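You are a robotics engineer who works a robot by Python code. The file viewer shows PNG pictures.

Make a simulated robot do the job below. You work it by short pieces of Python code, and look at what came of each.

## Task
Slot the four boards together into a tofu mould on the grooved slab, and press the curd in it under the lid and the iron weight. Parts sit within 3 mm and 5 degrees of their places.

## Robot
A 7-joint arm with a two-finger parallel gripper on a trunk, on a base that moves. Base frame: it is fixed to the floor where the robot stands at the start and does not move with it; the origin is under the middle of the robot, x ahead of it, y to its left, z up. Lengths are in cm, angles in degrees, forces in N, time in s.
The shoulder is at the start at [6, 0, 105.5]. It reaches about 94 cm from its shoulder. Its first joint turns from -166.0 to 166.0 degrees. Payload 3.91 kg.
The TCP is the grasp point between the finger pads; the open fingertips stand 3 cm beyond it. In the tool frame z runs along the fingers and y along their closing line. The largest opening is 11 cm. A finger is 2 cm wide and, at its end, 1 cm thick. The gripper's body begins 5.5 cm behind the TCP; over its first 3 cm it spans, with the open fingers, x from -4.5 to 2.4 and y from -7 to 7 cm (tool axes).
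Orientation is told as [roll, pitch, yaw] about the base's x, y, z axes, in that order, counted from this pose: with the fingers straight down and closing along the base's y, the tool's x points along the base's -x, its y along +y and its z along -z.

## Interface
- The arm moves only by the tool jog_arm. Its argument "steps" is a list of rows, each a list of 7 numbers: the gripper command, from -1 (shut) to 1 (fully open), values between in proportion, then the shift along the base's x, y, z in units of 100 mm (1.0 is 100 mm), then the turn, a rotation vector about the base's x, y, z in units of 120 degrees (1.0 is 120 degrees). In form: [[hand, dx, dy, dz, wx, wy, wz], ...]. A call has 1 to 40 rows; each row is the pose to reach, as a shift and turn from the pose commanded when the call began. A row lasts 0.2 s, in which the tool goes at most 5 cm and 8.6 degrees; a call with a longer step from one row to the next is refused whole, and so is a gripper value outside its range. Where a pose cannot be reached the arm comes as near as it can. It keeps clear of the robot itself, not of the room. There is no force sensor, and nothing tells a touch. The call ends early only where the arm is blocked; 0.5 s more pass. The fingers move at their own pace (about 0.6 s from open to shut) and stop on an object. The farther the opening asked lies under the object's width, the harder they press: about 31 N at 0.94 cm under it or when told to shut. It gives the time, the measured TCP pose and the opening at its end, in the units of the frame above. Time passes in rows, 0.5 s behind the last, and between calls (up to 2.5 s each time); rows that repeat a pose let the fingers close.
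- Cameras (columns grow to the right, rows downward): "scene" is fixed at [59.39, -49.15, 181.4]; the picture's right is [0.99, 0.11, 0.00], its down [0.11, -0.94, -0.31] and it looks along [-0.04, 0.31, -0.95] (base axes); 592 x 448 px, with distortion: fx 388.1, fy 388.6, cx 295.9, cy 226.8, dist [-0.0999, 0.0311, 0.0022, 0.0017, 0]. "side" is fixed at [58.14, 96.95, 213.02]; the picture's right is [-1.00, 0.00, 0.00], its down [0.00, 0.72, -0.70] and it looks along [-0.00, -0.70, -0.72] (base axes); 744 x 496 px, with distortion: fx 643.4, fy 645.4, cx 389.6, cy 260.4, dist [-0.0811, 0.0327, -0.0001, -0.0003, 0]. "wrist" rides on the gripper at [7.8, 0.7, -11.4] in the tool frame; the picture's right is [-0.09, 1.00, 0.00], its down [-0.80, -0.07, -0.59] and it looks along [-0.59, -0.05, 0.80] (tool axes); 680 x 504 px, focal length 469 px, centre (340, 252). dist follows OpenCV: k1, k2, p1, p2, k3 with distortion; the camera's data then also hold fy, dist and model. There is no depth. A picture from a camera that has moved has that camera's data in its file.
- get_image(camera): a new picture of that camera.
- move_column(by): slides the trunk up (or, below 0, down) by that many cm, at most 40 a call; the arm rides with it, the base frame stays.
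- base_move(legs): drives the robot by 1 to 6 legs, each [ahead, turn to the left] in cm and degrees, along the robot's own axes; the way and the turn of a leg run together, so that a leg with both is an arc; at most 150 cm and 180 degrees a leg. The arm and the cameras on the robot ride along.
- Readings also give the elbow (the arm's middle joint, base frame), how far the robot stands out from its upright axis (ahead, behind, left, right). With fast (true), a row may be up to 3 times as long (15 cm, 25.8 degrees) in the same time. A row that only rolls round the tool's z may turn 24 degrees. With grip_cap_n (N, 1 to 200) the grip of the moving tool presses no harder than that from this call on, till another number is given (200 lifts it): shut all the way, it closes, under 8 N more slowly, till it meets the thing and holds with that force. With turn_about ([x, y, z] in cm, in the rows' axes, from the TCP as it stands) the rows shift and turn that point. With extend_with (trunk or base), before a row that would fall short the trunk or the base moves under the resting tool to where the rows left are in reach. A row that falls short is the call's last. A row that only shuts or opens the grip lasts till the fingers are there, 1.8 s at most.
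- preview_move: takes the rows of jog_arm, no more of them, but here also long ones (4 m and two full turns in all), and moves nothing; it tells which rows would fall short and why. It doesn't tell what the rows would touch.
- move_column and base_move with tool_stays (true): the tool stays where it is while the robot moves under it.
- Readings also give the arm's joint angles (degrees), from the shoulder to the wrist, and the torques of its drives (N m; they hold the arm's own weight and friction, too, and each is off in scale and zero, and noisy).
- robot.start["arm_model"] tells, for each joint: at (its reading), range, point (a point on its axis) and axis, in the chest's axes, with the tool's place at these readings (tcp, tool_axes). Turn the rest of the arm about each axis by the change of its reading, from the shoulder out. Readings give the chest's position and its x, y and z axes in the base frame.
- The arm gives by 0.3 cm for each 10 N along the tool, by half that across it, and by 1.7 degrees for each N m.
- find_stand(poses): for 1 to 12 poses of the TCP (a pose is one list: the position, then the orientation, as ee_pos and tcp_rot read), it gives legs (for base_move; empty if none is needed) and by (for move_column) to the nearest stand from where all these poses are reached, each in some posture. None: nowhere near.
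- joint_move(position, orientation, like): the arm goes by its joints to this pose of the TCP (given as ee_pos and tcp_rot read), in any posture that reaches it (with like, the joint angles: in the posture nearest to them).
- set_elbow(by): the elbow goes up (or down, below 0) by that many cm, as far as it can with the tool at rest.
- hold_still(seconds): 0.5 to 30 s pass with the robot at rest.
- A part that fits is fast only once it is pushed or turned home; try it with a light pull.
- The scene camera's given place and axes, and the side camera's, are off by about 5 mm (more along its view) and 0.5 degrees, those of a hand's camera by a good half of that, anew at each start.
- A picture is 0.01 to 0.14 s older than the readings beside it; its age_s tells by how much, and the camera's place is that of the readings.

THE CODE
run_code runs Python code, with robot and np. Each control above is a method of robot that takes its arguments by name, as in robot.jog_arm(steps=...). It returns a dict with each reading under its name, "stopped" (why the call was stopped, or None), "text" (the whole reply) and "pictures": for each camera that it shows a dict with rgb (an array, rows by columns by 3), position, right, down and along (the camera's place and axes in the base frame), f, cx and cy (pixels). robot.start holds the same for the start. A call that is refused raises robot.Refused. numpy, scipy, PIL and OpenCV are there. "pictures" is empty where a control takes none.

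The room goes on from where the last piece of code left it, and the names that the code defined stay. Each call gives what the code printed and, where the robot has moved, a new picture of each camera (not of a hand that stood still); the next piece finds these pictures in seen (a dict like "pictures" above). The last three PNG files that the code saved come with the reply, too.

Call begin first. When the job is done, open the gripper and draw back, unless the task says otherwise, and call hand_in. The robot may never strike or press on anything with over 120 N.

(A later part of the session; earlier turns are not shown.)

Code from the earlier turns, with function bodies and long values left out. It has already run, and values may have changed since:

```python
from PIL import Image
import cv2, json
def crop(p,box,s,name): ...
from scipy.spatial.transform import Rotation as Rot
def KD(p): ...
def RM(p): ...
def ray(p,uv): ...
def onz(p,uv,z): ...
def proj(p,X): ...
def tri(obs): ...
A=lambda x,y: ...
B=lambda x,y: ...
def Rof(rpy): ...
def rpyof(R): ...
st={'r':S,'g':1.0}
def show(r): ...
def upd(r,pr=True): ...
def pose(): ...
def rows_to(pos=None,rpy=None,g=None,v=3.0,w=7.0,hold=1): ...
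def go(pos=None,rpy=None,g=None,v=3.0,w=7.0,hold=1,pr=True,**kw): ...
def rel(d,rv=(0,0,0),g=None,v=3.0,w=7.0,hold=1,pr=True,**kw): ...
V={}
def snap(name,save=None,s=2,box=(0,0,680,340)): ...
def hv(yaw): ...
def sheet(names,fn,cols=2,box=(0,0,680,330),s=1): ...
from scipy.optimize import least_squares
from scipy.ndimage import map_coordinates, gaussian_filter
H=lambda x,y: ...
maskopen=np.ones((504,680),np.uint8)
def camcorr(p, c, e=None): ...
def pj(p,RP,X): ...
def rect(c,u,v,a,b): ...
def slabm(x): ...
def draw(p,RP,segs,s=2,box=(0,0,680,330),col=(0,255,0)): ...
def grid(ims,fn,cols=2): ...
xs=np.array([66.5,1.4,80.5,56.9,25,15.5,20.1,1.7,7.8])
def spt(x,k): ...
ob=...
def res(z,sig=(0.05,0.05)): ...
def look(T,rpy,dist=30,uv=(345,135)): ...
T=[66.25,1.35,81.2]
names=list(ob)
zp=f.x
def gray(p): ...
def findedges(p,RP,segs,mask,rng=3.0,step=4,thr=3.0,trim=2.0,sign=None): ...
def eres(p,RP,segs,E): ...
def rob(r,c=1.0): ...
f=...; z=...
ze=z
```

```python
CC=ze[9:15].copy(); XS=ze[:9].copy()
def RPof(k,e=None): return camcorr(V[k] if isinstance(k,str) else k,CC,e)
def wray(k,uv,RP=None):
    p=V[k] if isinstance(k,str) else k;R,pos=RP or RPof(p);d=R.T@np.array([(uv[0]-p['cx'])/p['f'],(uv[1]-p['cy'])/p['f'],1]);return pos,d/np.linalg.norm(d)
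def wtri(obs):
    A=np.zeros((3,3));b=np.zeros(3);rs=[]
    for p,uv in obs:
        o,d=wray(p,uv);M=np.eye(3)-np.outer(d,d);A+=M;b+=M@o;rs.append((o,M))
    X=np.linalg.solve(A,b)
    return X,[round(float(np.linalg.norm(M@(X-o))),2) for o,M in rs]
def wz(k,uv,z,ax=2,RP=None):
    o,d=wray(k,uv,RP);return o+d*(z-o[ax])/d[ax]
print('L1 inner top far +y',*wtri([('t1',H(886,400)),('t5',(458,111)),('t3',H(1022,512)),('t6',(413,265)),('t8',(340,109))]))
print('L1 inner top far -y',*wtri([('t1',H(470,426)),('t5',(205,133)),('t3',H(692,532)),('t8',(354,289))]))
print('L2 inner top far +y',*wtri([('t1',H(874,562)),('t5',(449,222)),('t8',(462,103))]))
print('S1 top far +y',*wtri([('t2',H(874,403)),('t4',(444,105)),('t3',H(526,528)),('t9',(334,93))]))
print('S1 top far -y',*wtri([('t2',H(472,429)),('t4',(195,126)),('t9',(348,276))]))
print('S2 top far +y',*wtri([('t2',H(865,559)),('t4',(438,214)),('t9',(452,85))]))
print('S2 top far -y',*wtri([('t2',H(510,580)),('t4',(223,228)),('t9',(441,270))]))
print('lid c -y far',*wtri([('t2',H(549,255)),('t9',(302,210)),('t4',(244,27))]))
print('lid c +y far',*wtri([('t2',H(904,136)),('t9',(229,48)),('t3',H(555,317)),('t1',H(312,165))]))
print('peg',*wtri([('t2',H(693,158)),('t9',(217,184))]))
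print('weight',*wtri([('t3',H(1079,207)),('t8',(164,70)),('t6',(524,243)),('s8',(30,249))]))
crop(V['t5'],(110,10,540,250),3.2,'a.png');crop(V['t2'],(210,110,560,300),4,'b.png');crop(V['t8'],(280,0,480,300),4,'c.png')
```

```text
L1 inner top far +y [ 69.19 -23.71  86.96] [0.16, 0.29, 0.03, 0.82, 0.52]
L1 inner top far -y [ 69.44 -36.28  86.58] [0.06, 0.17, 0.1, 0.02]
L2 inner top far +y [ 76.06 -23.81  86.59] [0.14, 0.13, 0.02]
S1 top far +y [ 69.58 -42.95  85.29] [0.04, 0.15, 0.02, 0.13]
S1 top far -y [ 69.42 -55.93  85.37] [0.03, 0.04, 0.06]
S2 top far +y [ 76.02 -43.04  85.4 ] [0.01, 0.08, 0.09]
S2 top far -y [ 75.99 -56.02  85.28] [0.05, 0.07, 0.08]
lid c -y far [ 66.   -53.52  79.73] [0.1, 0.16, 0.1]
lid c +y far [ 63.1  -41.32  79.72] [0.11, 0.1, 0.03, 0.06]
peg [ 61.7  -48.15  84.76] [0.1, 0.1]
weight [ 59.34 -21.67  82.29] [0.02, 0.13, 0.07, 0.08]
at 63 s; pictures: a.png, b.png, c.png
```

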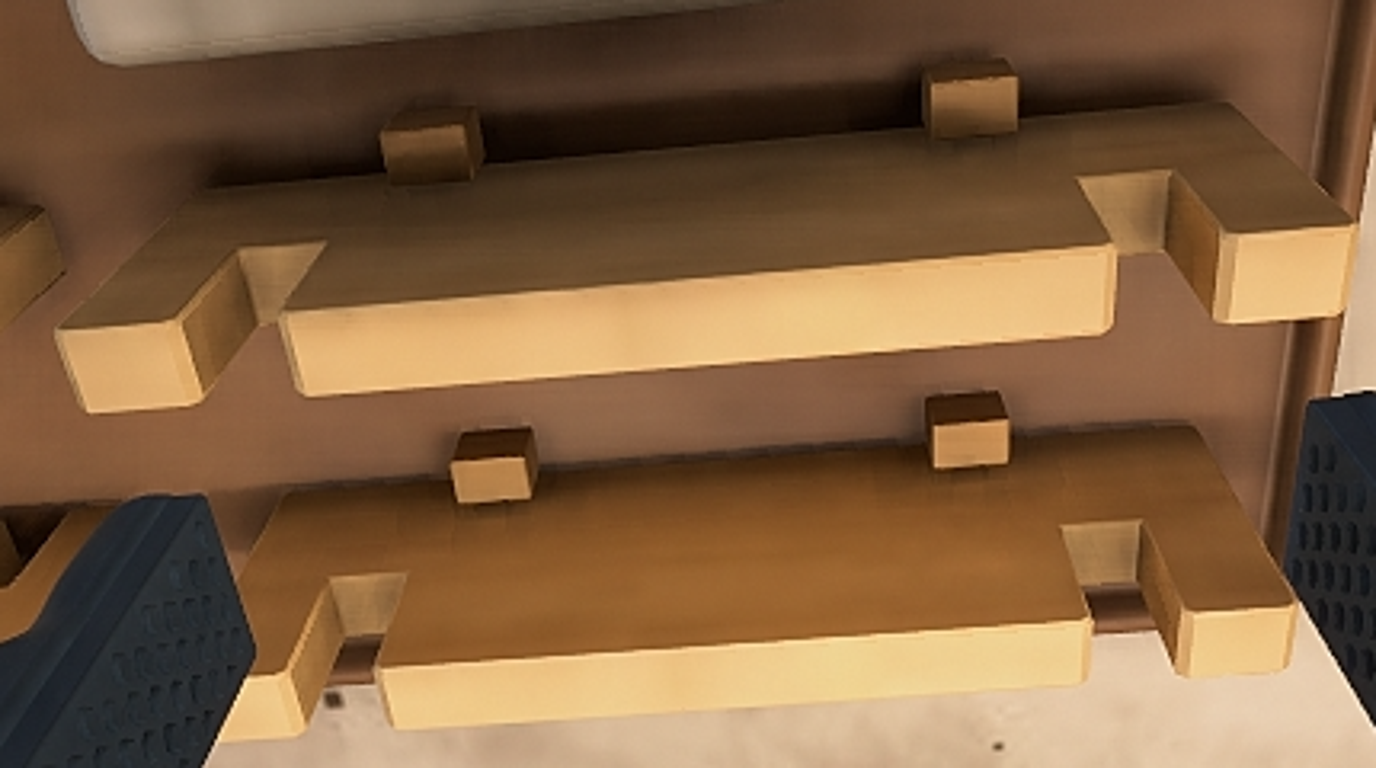

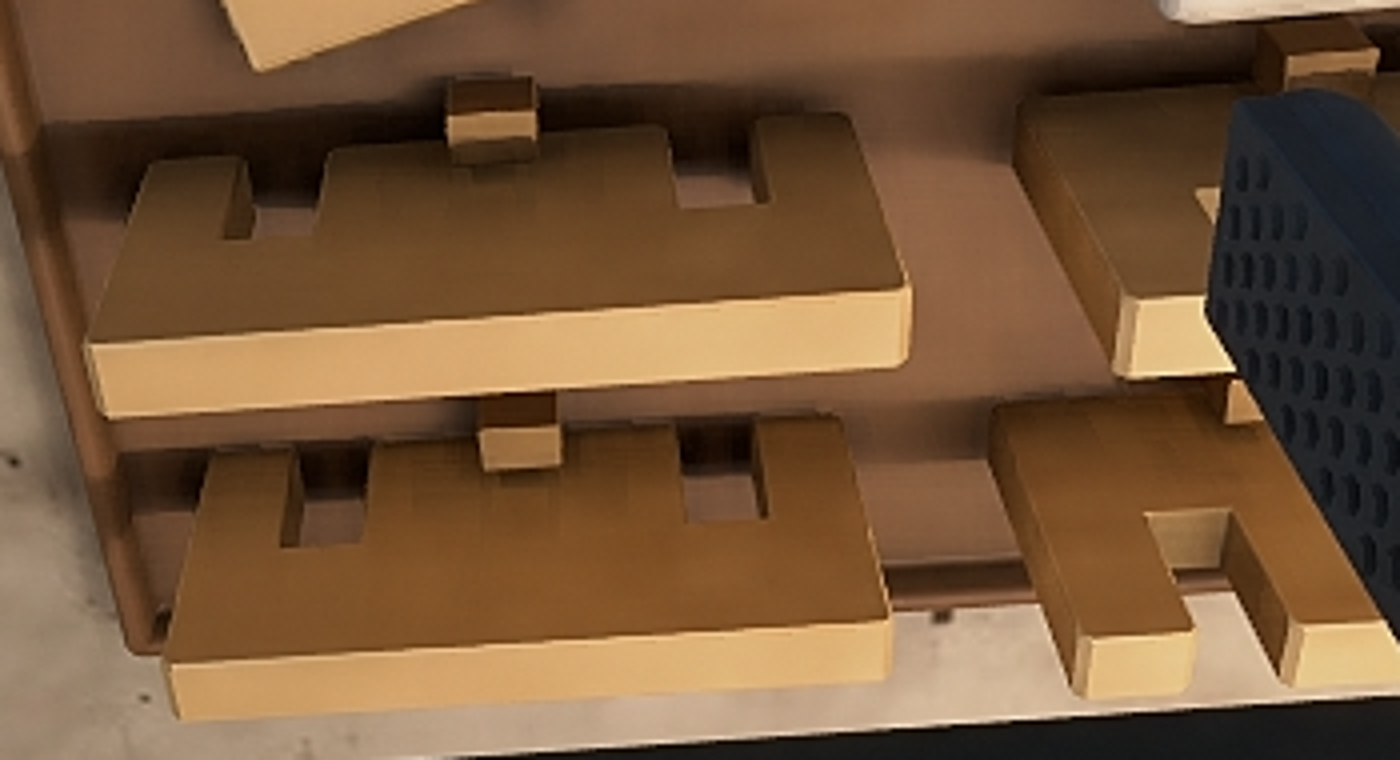

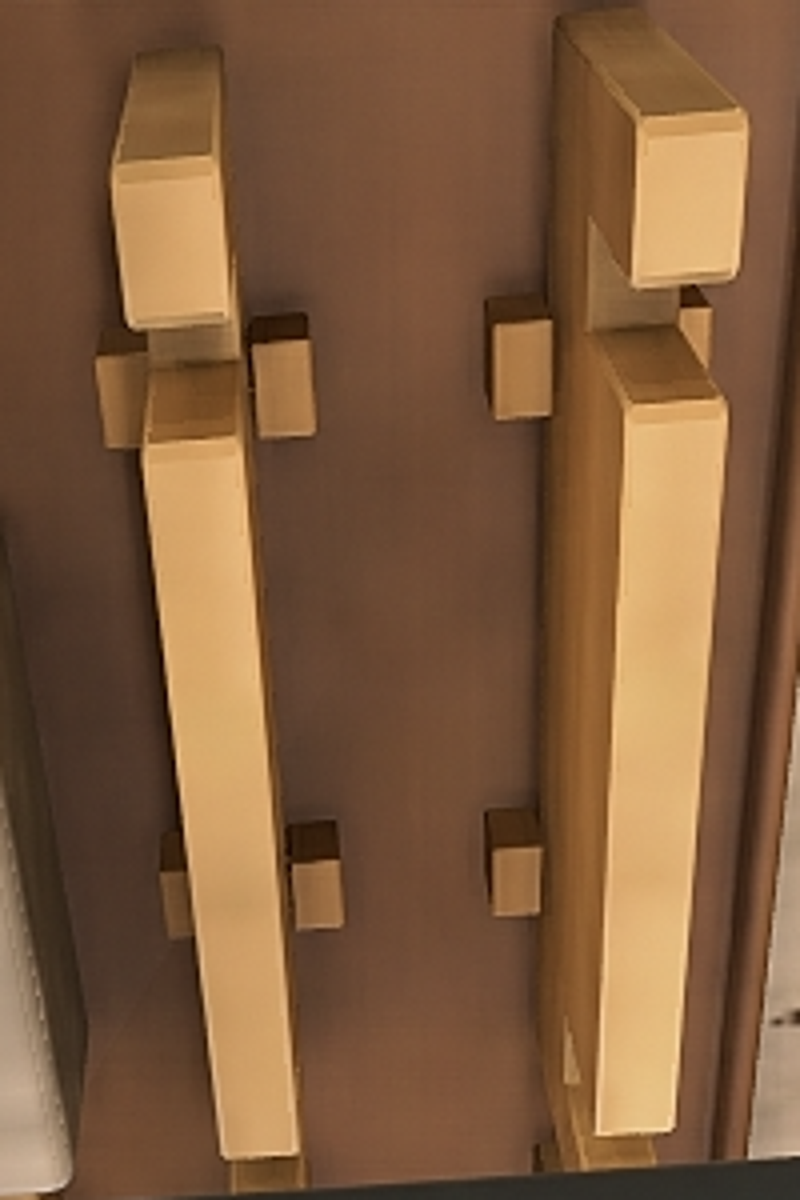

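```python
def board_local(d,up):
    L,t,h,ns,nw,nd=d;ch=0.17;S_=[];Bx=[]
    n0,n1=ns/2-nw/2,ns/2+nw/2
    zo,zi=(0,-nd) if up else (-h,-h+nd)   # open end and closed end of notch
    zc=zo+(-ch if up else ch); zf=-h if up else 0
    for b in(-t/2,t/2):
        S_+=[((-L/2+ch,b,zf),(L/2-ch,b,zf)),((-n0+ch,b,zo),(n0-ch,b,zo))]
        for s in(-1,1):
            S_+=[((s*(n1+ch),b,zo),(s*(L/2-ch),b,zo)),((s*L/2,b,-ch),(s*L/2,b,-h+ch)),((s*n0,b,zc),(s*n0,b,zi)),((s*n1,b,zc),(s*n1,b,zi)),((s*n0,b,zi),(s*n1,b,zi))]
    for s in(-1,1):
        S_+=[((s*L/2,-t/2,-ch),(s*L/2,t/2,-ch)),((s*L/2,-t/2,-h+ch),(s*L/2,t/2,-h+ch))]
        S_+=[((s*n0,-t/2,zc),(s*n0,t/2,zc)),((s*n1,-t/2,zc),(s*n1,t/2,zc))]
    Bx=[((-n0,-t/2,-h),(n0,t/2,0)),((n1,-t/2,-h),(L/2,t/2,0)),((-L/2,-t/2,-h),(-n1,t/2,0)),((-L/2,-t/2,min(zi,zf)),(L/2,t/2,max(zi,zf)))]
    return np.array(S_,float),np.array(Bx,float)
def TR(q):  # x,y,z,yaw,lean(about length),tilt(about thickness)
    q=list(q)+[0]*(6-len(q))
    return Rot.from_euler('xyz',[q[4],q[5],q[3]],degrees=True).as_matrix(),np.array(q[:3],float)
def place(loc,T): return loc@T[0].T+T[1]
def visible(X,o,occ,sh=0.04):
    vis=np.ones(len(X),bool)
    for Bx,T in occ:
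        ol=(o-T[1])@T[0];Xl=(X-T[1])@T[0];d=Xl-ol;d=np.where(abs(d)<1e-9,1e-9,d)
        for lo,hi in Bx:
            t1=(lo+sh-ol)/d;t2=(hi-sh-ol)/d
            tn=np.minimum(t1,t2).max(1);tf=np.maximum(t1,t2).min(1)
            vis&=~((tn<tf)&(tn<0.999)&(tf>0))
    return vis
def visE(RP,segs,E,occ):
    if len(E)==0: return E
    si=E[:,0].astype(int);X=segs[si,0]+(segs[si,1]-segs[si,0])*E[:,1:2]
    return E[visible(X,RP[1],occ)]
def drawv(p,RP,segs,occ,s=2,box=(0,0,680,330),col=(0,255,0),im=None):
    if im is None: im=np.array(Image.fromarray(p['rgb']).crop(box).resize((int((box[2]-box[0])*s),int((box[3]-box[1])*s)),Image.BICUBIC))
    for sg in segs:
        n=max(3,int(np.linalg.norm(sg[1]-sg[0])*8));X=sg[0]+np.outer(np.linspace(0,1,n),sg[1]-sg[0])
        ok=visible(X,RP[1],occ)&((X-RP[1])@RP[0][2]>1)
        q=(pj(p,RP,X)-np.array(box[:2])+.5)*s-.5
        for i in range(0,n-1,2):
            if ok[i] and ok[i+1] and abs(q[i:i+2]).max()<5000: cv2.line(im,tuple(np.round(q[i]*16).astype(int).tolist()),tuple(np.round(q[i+1]*16).astype(int).tolist()),col,1,cv2.LINE_AA,4)
    return im
curdbox=(np.array([[(-6.15,-2.8,-4.6),(6.15,2.8,0)]]),TR([62.3,-33.0,83.7,90]))
def traym(x):
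    dL=x[0:6];dS=np.r_[x[6],x[1],x[7:11]];zt=x[11];segs=[];occ=[curdbox]
    for i in range(4):
        d=dL if i<2 else dS;q=x[12+4*i:16+4*i]
        s,b=board_local(d,i<2);T=TR([q[0],q[1],zt+d[2],q[2],q[3]]);segs.append(place(s,T));occ.append((b,T))
    return np.concatenate(segs),occ
xt=np.array([19.9,1.3,7.4,14.2,1.6,3.1, 13.1,6.2,7.8,1.6,3.1, 79.15, 68.85,-30.0,90,0, 75.4,-30.05,90,0, 68.85,-49.45,90,0, 75.4,-49.5,90,0])
sg,occ=traym(xt)
grid([drawv(V[k],RPof(k),sg,occ,1) for k in ['t1','t2','t5','t6','t8','t9']],'a.png')
```

```text
at 63 s; pictures: a.png
```

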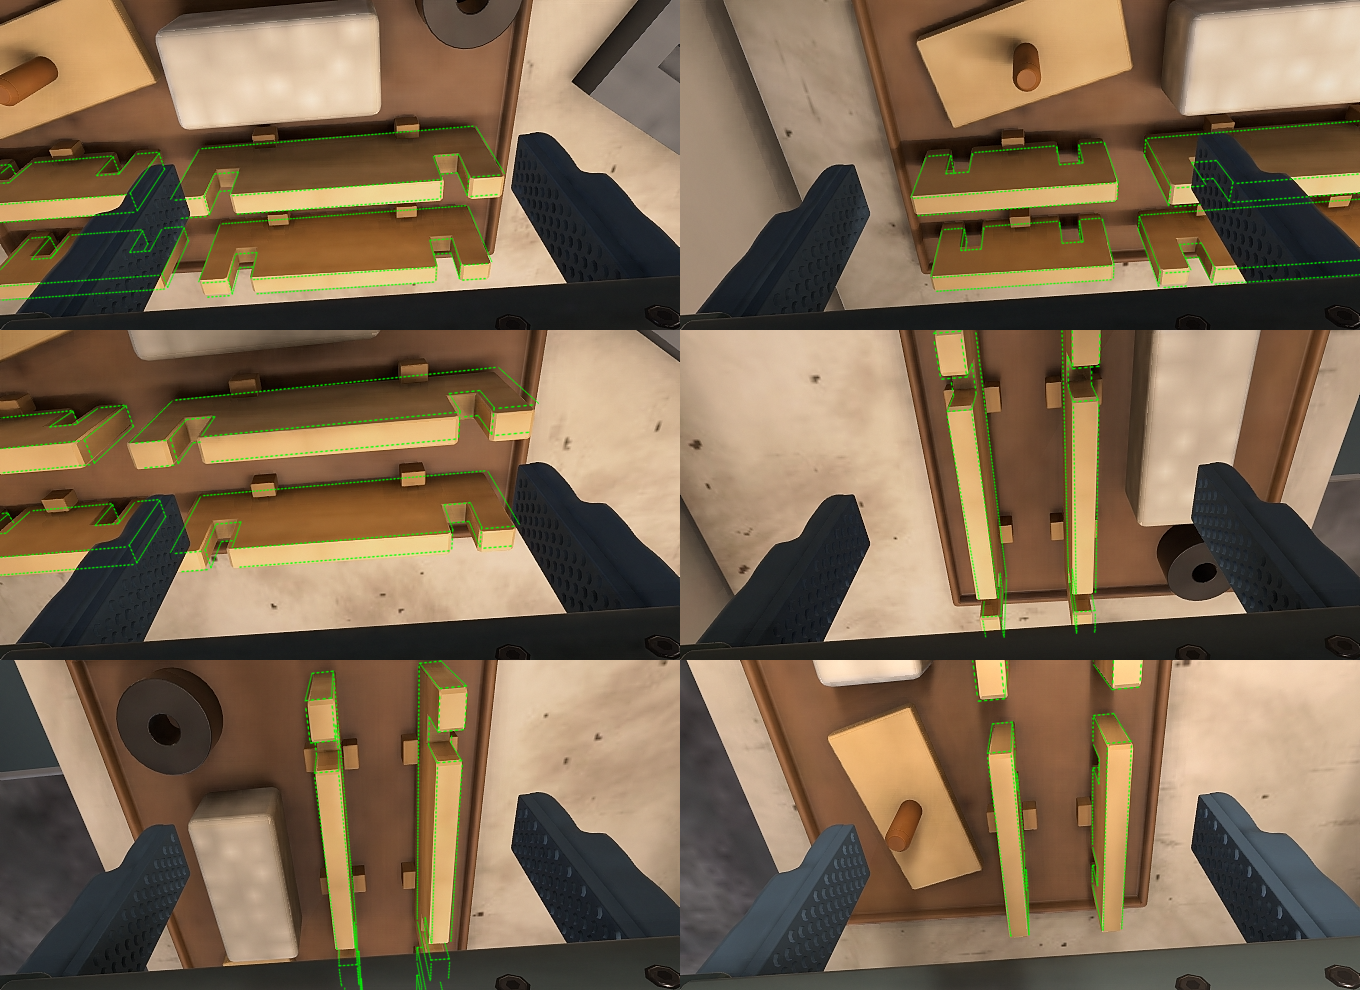

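```python
import time
def fitmodel(model,x0,views,prior=None,rngs=(4,3,2),esig=(0.15,0.07),masks=None,e0=None,thr=3.0,quiet=False):
    n=len(x0);z=np.r_[x0,np.zeros(6*len(views)) if e0 is None else np.ravel(e0)]
    for rng in rngs:
        sg,occ=model(z[:n]);EE=[]
        for i,k in enumerate(views):
            RP=RPof(k,z[n+6*i:n+6+6*i]);m=V[k].get('mask',maskopen)
            EE.append(visE(RP,sg,findedges(V[k],RP,sg,m,rng,thr=thr),occ))
        def rr(z):
            sg,_=model(z[:n]);out=[]
            for i,k in enumerate(views):
                e=z[n+6*i:n+6+6*i]
                out+=[rob(eres(V[k],RPof(k,e),sg,EE[i]),0.25*rng+0.1)/0.8,e[:3]/esig[0],e[3:]/esig[1]]
            if prior is not None: out.append((z[:n]-x0)/prior)
            return np.concatenate(out)
        f=least_squares(rr,z,max_nfev=25);z=f.x
    sd=np.sqrt(np.diag(np.linalg.pinv(f.jac.T@f.jac)))[:n]
    if not quiet: print('cost',round(f.cost,1),'n',len(f.fun),'\nx',z[:n],'\nsd',sd)
    return z[:n],z[n:].reshape(-1,6)
t0=time.time()
tv=['t%d'%i for i in range(1,10)]
xt2,et=fitmodel(traym,xt,tv,prior=np.r_[np.ones(12),[1,1,3,2]*4]);print(et,time.time()-t0)
sg,occ=traym(xt2)
grid([drawv(V[k],RPof(k,et[tv.index(k)]),sg,occ,2,(150,20,550,310)) for k in ['t1','t2','t5','t9']],'a.png')
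```

```text
cost 433.7 n 4874 
x [ 19.88   1.36   7.71  14.37   1.56   3.55  12.91   6.91   7.79   1.57   3.58  78.71  68.95 -30.03  89.23  -0.16  75.42 -30.12  89.25  -0.21  68.69
 -49.48  89.23  -0.17  75.18 -49.57  89.3   -0.02] 
sd [0.04 0.   0.03 0.03 0.01 0.02 0.03 0.03 0.02 0.01 0.02 0.08 0.03 0.03 0.05 0.06 0.04 0.03 0.05 0.08 0.03 0.04 0.06 0.08 0.04 0.04 0.06 0.1 ]
[[ 0.    0.    0.08 -0.07  0.01 -0.03]
 [ 0.04  0.   -0.11 -0.03  0.02  0.02]
 [ 0.07  0.12  0.03  0.    0.01 -0.05]
 [-0.11  0.04 -0.01 -0.02  0.1   0.04]
 [-0.09 -0.07  0.04  0.1  -0.11  0.12]
 [-0.02 -0.03  0.07  0.02 -0.02  0.04]
 [ 0.05  0.04 -0.03  0.02  0.05 -0.01]
 [-0.09 -0.12 -0.14  0.03  0.03 -0.05]
 [ 0.08  0.13 -0.   -0.1   0.04  0.01]] 33.14675498008728
at 63 s; pictures: a.png
```

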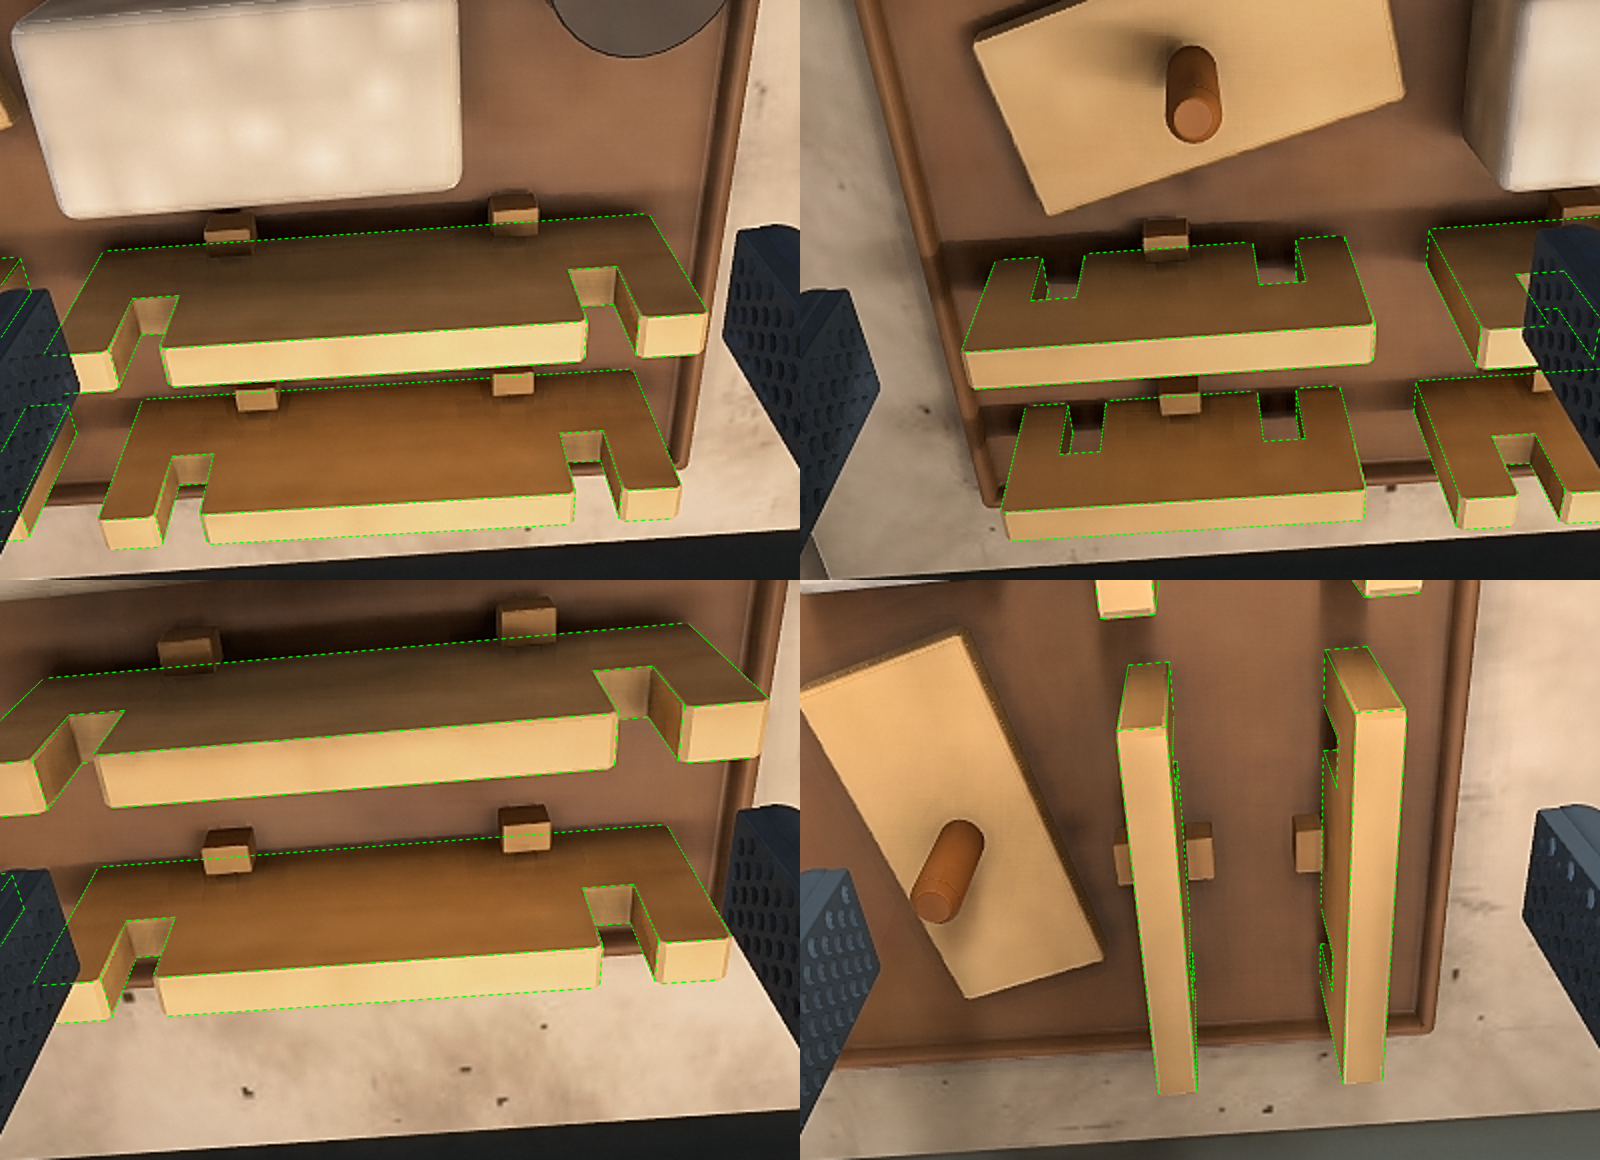

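```python
XT=xt2.copy(); dL=XT[0:6].copy(); dS=np.r_[XT[6],XT[1],XT[7:11]]
def gv(o): return float(np.clip(o/11*2-1,-1,1))
def automask(p):
    a=gaussian_filter(p['rgb'].astype(float),(1,1,0));m=(a[...,2]>a[...,0]*1.12+3)
    m=cv2.morphologyEx(m.astype(np.uint8),cv2.MORPH_OPEN,np.ones((7,7),np.uint8))
    m=cv2.dilate(m,np.ones((11,11),np.uint8))
    cv2.fillPoly(m,[np.array([(0,310),(680,268),(680,504),(0,504)],np.int32)],1)
    return 1-m
def snapm(name,*a,**k):
    p=snap(name,*a,**k);p['mask']=automask(p);return p
# nominal camera in the tool frame (mean over views), then corrected
Rs=[Rot.from_matrix(RM(p)@Rof(p['rot'])) for p in V.values()]
Rct=Rot.concatenate(Rs).mean().as_matrix(); pct=np.mean([Rof(p['rot']).T@(p['position']-p['ee']) for p in V.values()],0)
RCT=Rot.from_rotvec(CC[:3],degrees=True).as_matrix()@Rct; PCT=pct+Rct.T@CC[3:]
print(pct,PCT)
def toolof(RP):
    R=RP[0].T@RCT; return RP[1]-R@PCT,R
for uv in [H(346,330),H(380,427),H(1037,271),H(1023,376)]:
    d=RCT.T@np.array([(uv[0]-340)/469.3,(uv[1]-252)/469.3,1]);print('fingertip in tool',PCT+d*(3-PCT[2])/d[2])
def locate(k,model,esig=(0.4,0.25),rngs=(5,3,2),e0=None):
    sg,occ=model;e=np.zeros(6) if e0 is None else e0;p=V[k]
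    for rng in rngs:
        RP=RPof(k,e);E=visE(RP,sg,findedges(p,RP,sg,p.get('mask',maskopen),rng),occ)
        f=least_squares(lambda e:np.r_[rob(eres(p,RPof(k,e),sg,E),0.25*rng+.1)/0.8,e[:3]/esig[0],e[3:]/esig[1]],e);e=f.x
    P,R=toolof(RPof(k,e));r=eres(p,RPof(k,e),sg,E)
    print(k,'n',len(E),'med',round(float(np.median(abs(r))),2),'seen tcp',P,rpyof(R),'read',p['ee'],p['rot'])
    return e,P,rpyof(R)
yw=89.24
G1=np.array([68.95,-30.03,0])-1.0*hv(yw)
go(G1+[0,0,98],[0,0,yw],g=gv(3.6))
go(G1+[0,0,91],[0,0,yw],hold=2);snapm('g1')
e,P,rp=locate('g1',traym(XT));print('want',G1)
Image.fromarray(drawv(V['g1'],RPof('g1',e),*traym(XT))).save('a.png')
```

```text
[  7.74   0.63 -11.42] [  7.28   0.47 -11.14]
fingertip in tool [ 0.84 -5.68  3.  ]
fingertip in tool [-1.06 -5.65  3.  ]
fingertip in tool [0.87 5.54 3.  ]
fingertip in tool [-1.02  5.56  3.  ]
t 64.6 pos [68.78, -30.82, 97.85] rot [-0.2, 0.3, 89.3] open 3.6 stopped None 
  q [50.2, 36.8, 51.9, 102.7, -34.3, 57.5, -73.9] tq [1.19, -18.53, 3.7, -4.95, -0.07, -0.1, 0.07]
t 65.6 pos [68.92, -31.06, 90.93] rot [0.1, -0.1, 89.2] open 3.6 stopped None 
  q [47.3, 43.3, 47.4, 104.7, -40.4, 50.7, -69.8] tq [1.83, -19.95, 4.34, -3.89, -0.01, -0.1, 0.12]
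g1 n 305 med 0.12 seen tcp [ 68.87 -31.28  90.8 ] [-1.1  -0.33 89.33] read [ 68.92 -31.06  90.93] [ 0.1 -0.1 89.2]
want [ 68.94 -31.03   0.  ]
at 66 s; pictures: scene, wrist, side, a.png
```

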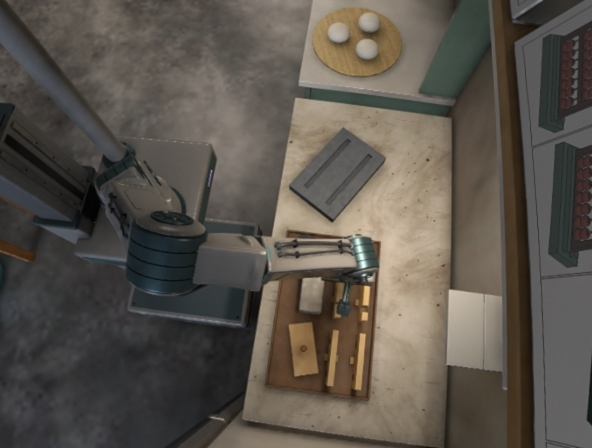

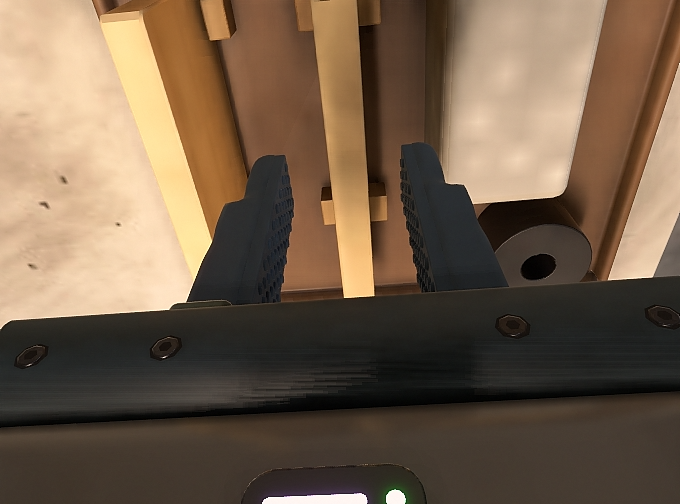

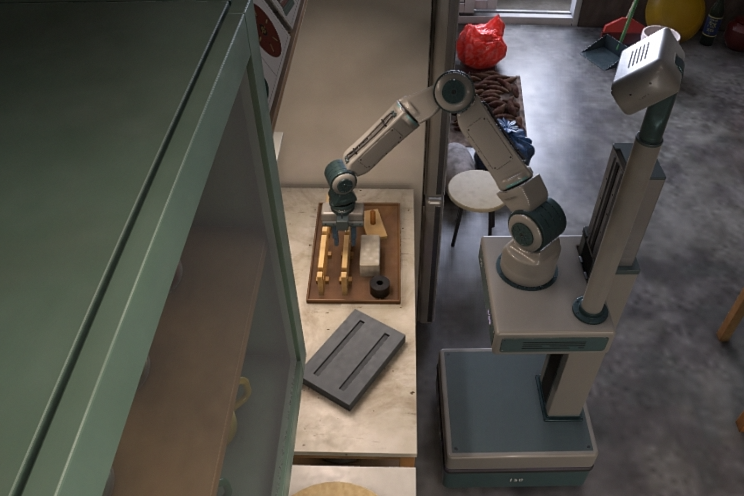

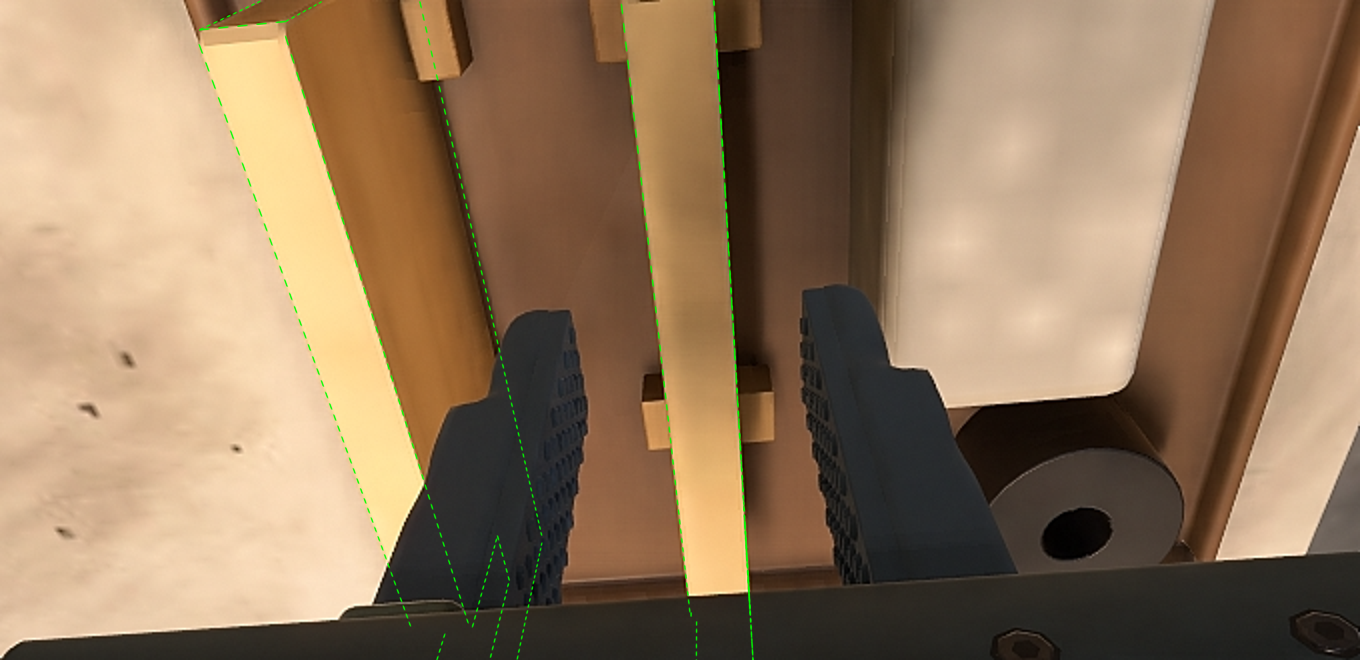

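```python
sg,occ=traym(XT);p=V['g1']
for ee in (np.zeros(6),e):
    RP=RPof('g1',ee);E=visE(RP,sg,findedges(p,RP,sg,p['mask'],4),occ);r=eres(p,RP,sg,E)
    for si in np.unique(E[:,0]):
        m=E[:,0]==si;print(int(si),sg[int(si)].ravel(),m.sum(),r[m][::max(1,m.sum()//8)])
    print()
print(e)
grid([drawv(p,RPof('g1',ee),sg,occ,2.5,(80,0,400,310)) for ee in(np.zeros(6),e)],'a.png')
```

```text
1 [ 69.54 -36.27  86.42  69.71 -23.81  86.42] 55 [-0.04 -0.25  0.03 -0.12 -0.19 -0.15  0.37  0.15 -0.14  0.06]
13 [ 68.18 -36.25  86.42  68.35 -23.79  86.42] 54 [0.36 0.57 0.46 0.39 0.72 0.38 0.54 0.4  0.57]
21 [ 68.35 -23.62  86.25  68.36 -23.62  82.87] 4 [-1.17 -1.27 -0.99 -1.26]
33 [ 76.02 -36.36  86.43  76.18 -23.9   86.43] 50 [-1.01 -0.84 -0.95 -0.74 -0.57 -0.51 -0.31 -0.5   1.53]
36 [ 76.02 -36.53  86.26  76.03 -36.53  82.87] 5 [ 1.46 -0.12 -1.83 -3.51  1.63]
44 [ 74.65 -39.88  78.71  74.9  -20.34  78.71] 20 [-2.18  3.71  3.91  3.51 -0.72  3.89 -0.57 -0.43 -3.66  0.64]
45 [ 74.66 -36.34  86.42  74.83 -23.88  86.42] 41 [-1.15 -1.03 -0.97 -0.95 -0.96 -0.85 -0.74 -0.8  -1.46]
48 [ 74.66 -36.51  86.25  74.67 -36.51  82.87] 3 [3.24 2.4  1.47]
52 [ 74.88 -20.17  86.25  74.9  -20.17  78.88] 4 [-1.3  -0.06  0.72  1.18]
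58 [ 76.02 -36.53  86.26  74.66 -36.51  86.25] 10 [2.21 2.49 2.33 2.57 2.3  2.59 2.37 2.55 2.49 3.06]

1 [ 69.54 -36.27  86.42  69.71 -23.81  86.42] 53 [ 0.13 -0.31 -0.09 -0.1  -0.04 -0.39  0.55 -0.13 -0.01]
12 [ 68.16 -39.79  78.71  68.42 -20.26  78.71] 44 [-0.04  0.   -0.06 -0.05  0.01  0.34 -0.09 -0.12  0.13]
13 [ 68.18 -36.25  86.42  68.35 -23.79  86.42] 53 [-0.17  0.07 -0.04 -0.1   0.24 -0.17  0.04  0.21  0.07]
20 [ 68.4  -20.09  86.25  68.42 -20.09  78.88] 6 [-0.11 -0.09  0.27  0.2   0.04 -0.06]
21 [ 68.35 -23.62  86.25  68.36 -23.62  82.87] 7 [-0.11 -0.16  0.18  0.18 -0.01 -0.1   0.24]
22 [ 68.37 -22.06  86.25  68.38 -22.06  82.87] 1 [-0.1]
23 [ 68.36 -23.62  82.87  68.38 -22.06  82.87] 5 [-0.23  0.08 -0.09 -0.25  0.14]
33 [ 76.02 -36.36  86.43  76.18 -23.9   86.43] 51 [ 0.24 -0.05 -0.15  0.09  0.1   0.03  0.23  0.14  2.13]
36 [ 76.02 -36.53  86.26  76.03 -36.53  82.87] 5 [-1.06 -2.53 -0.56 -0.45 -0.77]
44 [ 74.65 -39.88  78.71  74.9  -20.34  78.71] 26 [ 2.38  1.71  1.5   1.46  1.15  1.67  1.27 -2.83 -1.56]
45 [ 74.66 -36.34  86.42  74.83 -23.88  86.42] 41 [-0.01 -0.02 -0.12 -0.09 -0.17 -0.12 -0.07 -0.17 -0.85]
48 [ 74.66 -36.51  86.25  74.67 -36.51  82.87] 2 [0.73 0.07]
52 [ 74.88 -20.17  86.25  74.9  -20.17  78.88] 5 [ 0.31 -2.89 -2.32  3.23  0.35]
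55 [ 74.84 -23.71  82.87  74.86 -22.15  82.87] 1 [3.92]
58 [ 76.02 -36.53  86.26  74.66 -36.51  86.25] 10 [-0.3   0.25 -0.03  0.29  0.09  0.28  0.19  0.09  0.31  0.38]

[ 0.18  0.89  0.65  0.29 -0.12  0.21]
at 66 s; pictures: a.png
```

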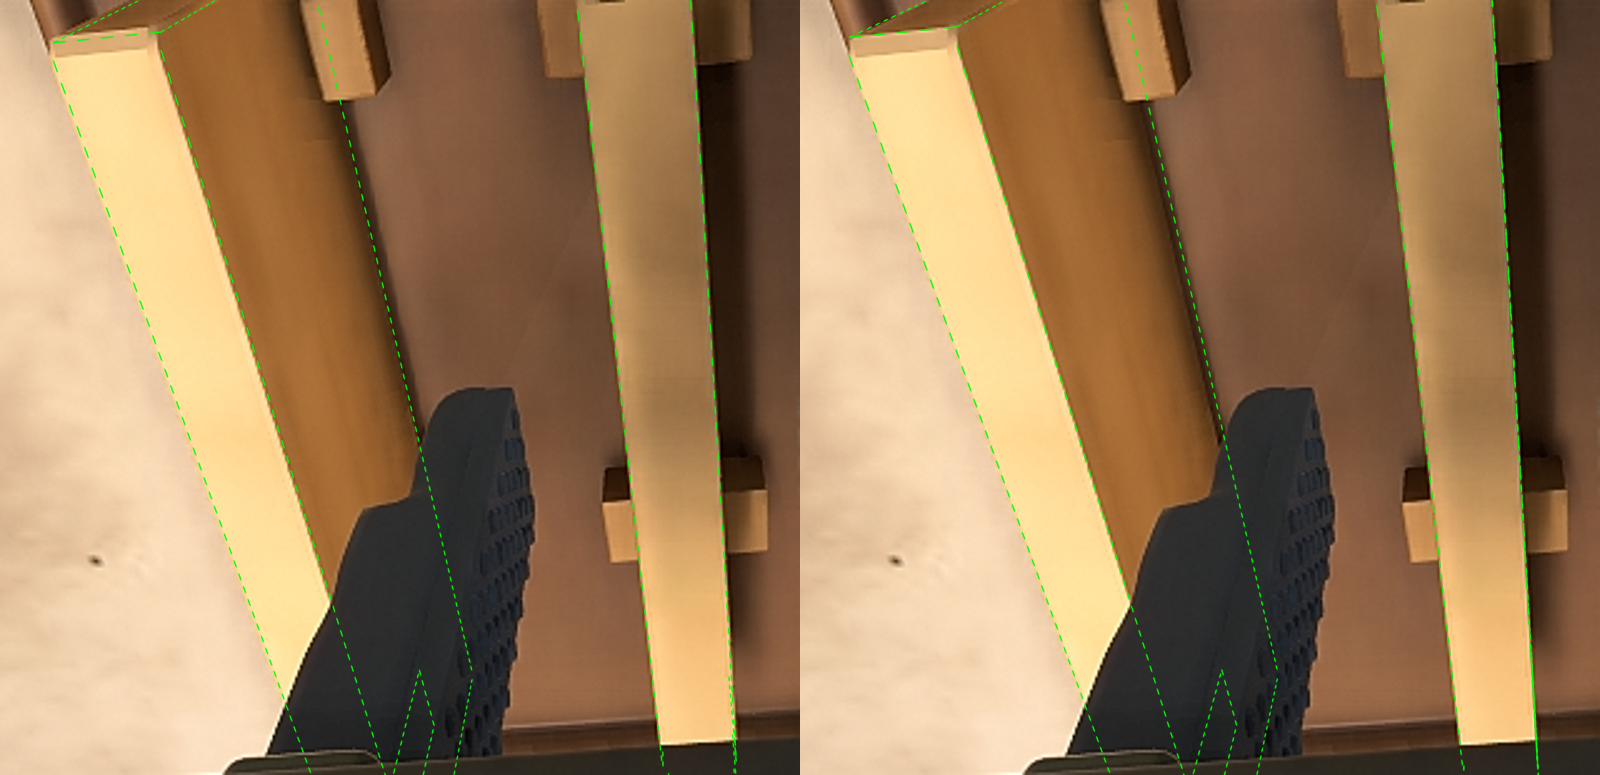

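```python
visible.__defaults__=(0.004,)
rel([0,0,-5.05],v=1.5,hold=2);snapm('g1b')
def grip(o,n=5,**kw):
    g=gv(o);st['g']=g
    return upd(robot.jog_arm(steps=[[g,0,0,0,0,0,0]]*n,**kw))
grip(0,6,grip_cap_n=30);snapm('g1c')
sg,occ=traym(XT)
grid([drawv(V[k],RPof(k),sg,occ,1.5,(100,0,600,310)) for k in('g1b','g1c')],'a.png')
```

```text
t 66.9 pos [69.03, -31.18, 85.89] rot [0.1, -0.2, 89.4] open 3.6 stopped None 
  q [44.2, 47.6, 42.8, 105.4, -44.4, 45.4, -66.9] tq [0.9, -21.03, 3.78, -4.07, -0.03, -0.07, 0.12]
t 68.5 pos [69.02, -31.18, 85.86] rot [0.1, -0.2, 89.0] open 1.33 stopped None 
  q [44.2, 47.6, 42.7, 105.4, -44.4, 45.4, -66.7] tq [1.5, -21.19, 4.22, -4.06, 0.07, 0.01, 0.06]
at 69 s; pictures: scene, wrist, side, a.png
```

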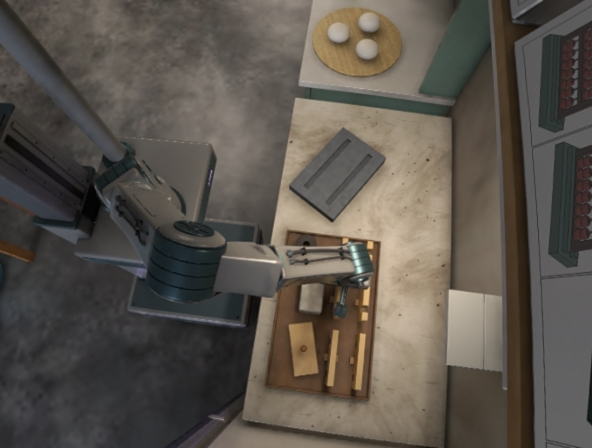

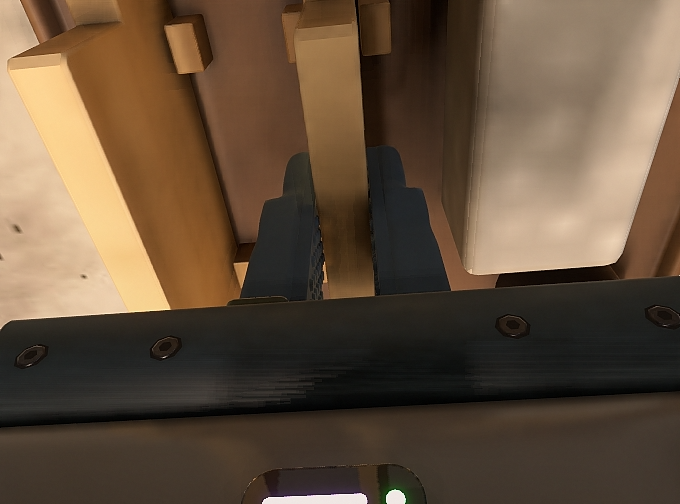

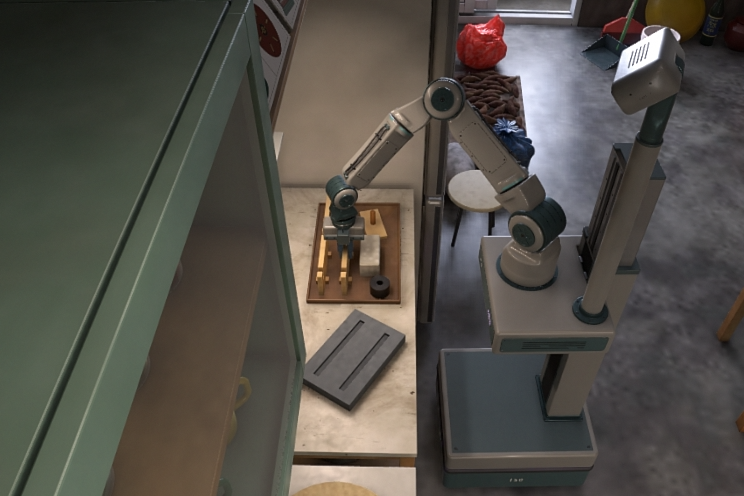

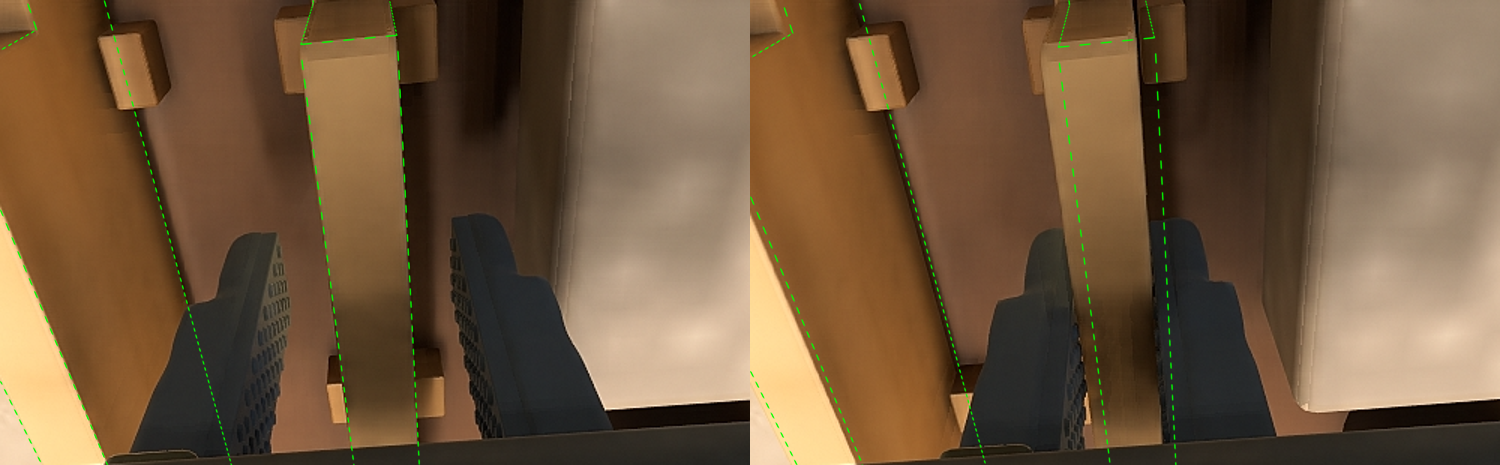

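```python
rel([-0.08,0,2.5],v=0.8,hold=0)
rel([0,0,9],v=2.5,hold=1);snapm('h1')
CS=XS[:3].copy();TH=XS[3];U=hv(TH);W=hv(TH+90)
gc2=CS-W*XS[8]/2; gc1=CS+W*XS[8]/2
print(gc1,gc2)
go(gc2-1.1*U+[0,0,16],[0,0,TH],v=2.5,w=4);snapm('h2')
go(gc2-1.1*U+[0,0,7.7-0.55+2.5],[0,0,TH],v=2,hold=2);snapm('h3')
sheet(['h1','h2','h3'],'a.png')
```

```text
t 69.8 pos [69.03, -31.01, 88.45] rot [0.1, -0.2, 89.0] open 1.33 stopped None 
  q [45.4, 45.2, 44.7, 105.2, -42.0, 47.8, -68.4] tq [1.44, -21.02, 4.36, -3.92, 0.22, 0.06, 0.02]
t 71.0 pos [68.93, -30.95, 97.48] rot [0.1, -0.2, 89.0] open 1.33 stopped None 
  q [50.2, 37.8, 52.0, 102.2, -34.6, 57.6, -73.7] tq [0.75, -19.03, 4.02, -6.0, -0.05, 0.03, 0.08]
[63.03  3.46 81.  ] [69.53 -0.83 81.  ]
t 73.8 pos [68.97, -1.77, 96.89] rot [-0.1, 0.1, 56.8] open 1.33 stopped None 
  q [10.4, 37.6, 43.4, 98.2, -30.3, 56.6, -12.5] tq [0.81, -20.22, 3.53, -6.35, 0.02, -0.12, 0.15]
t 75.3 pos [68.91, -1.87, 90.68] rot [-0.1, 0.2, 56.3] open 1.33 stopped None 
  q [7.6, 42.3, 39.1, 100.6, -34.1, 49.5, -9.2] tq [0.79, -20.78, 3.26, -4.86, -0.04, -0.15, 0.11]
at 75 s; pictures: scene, wrist, side, a.png
```

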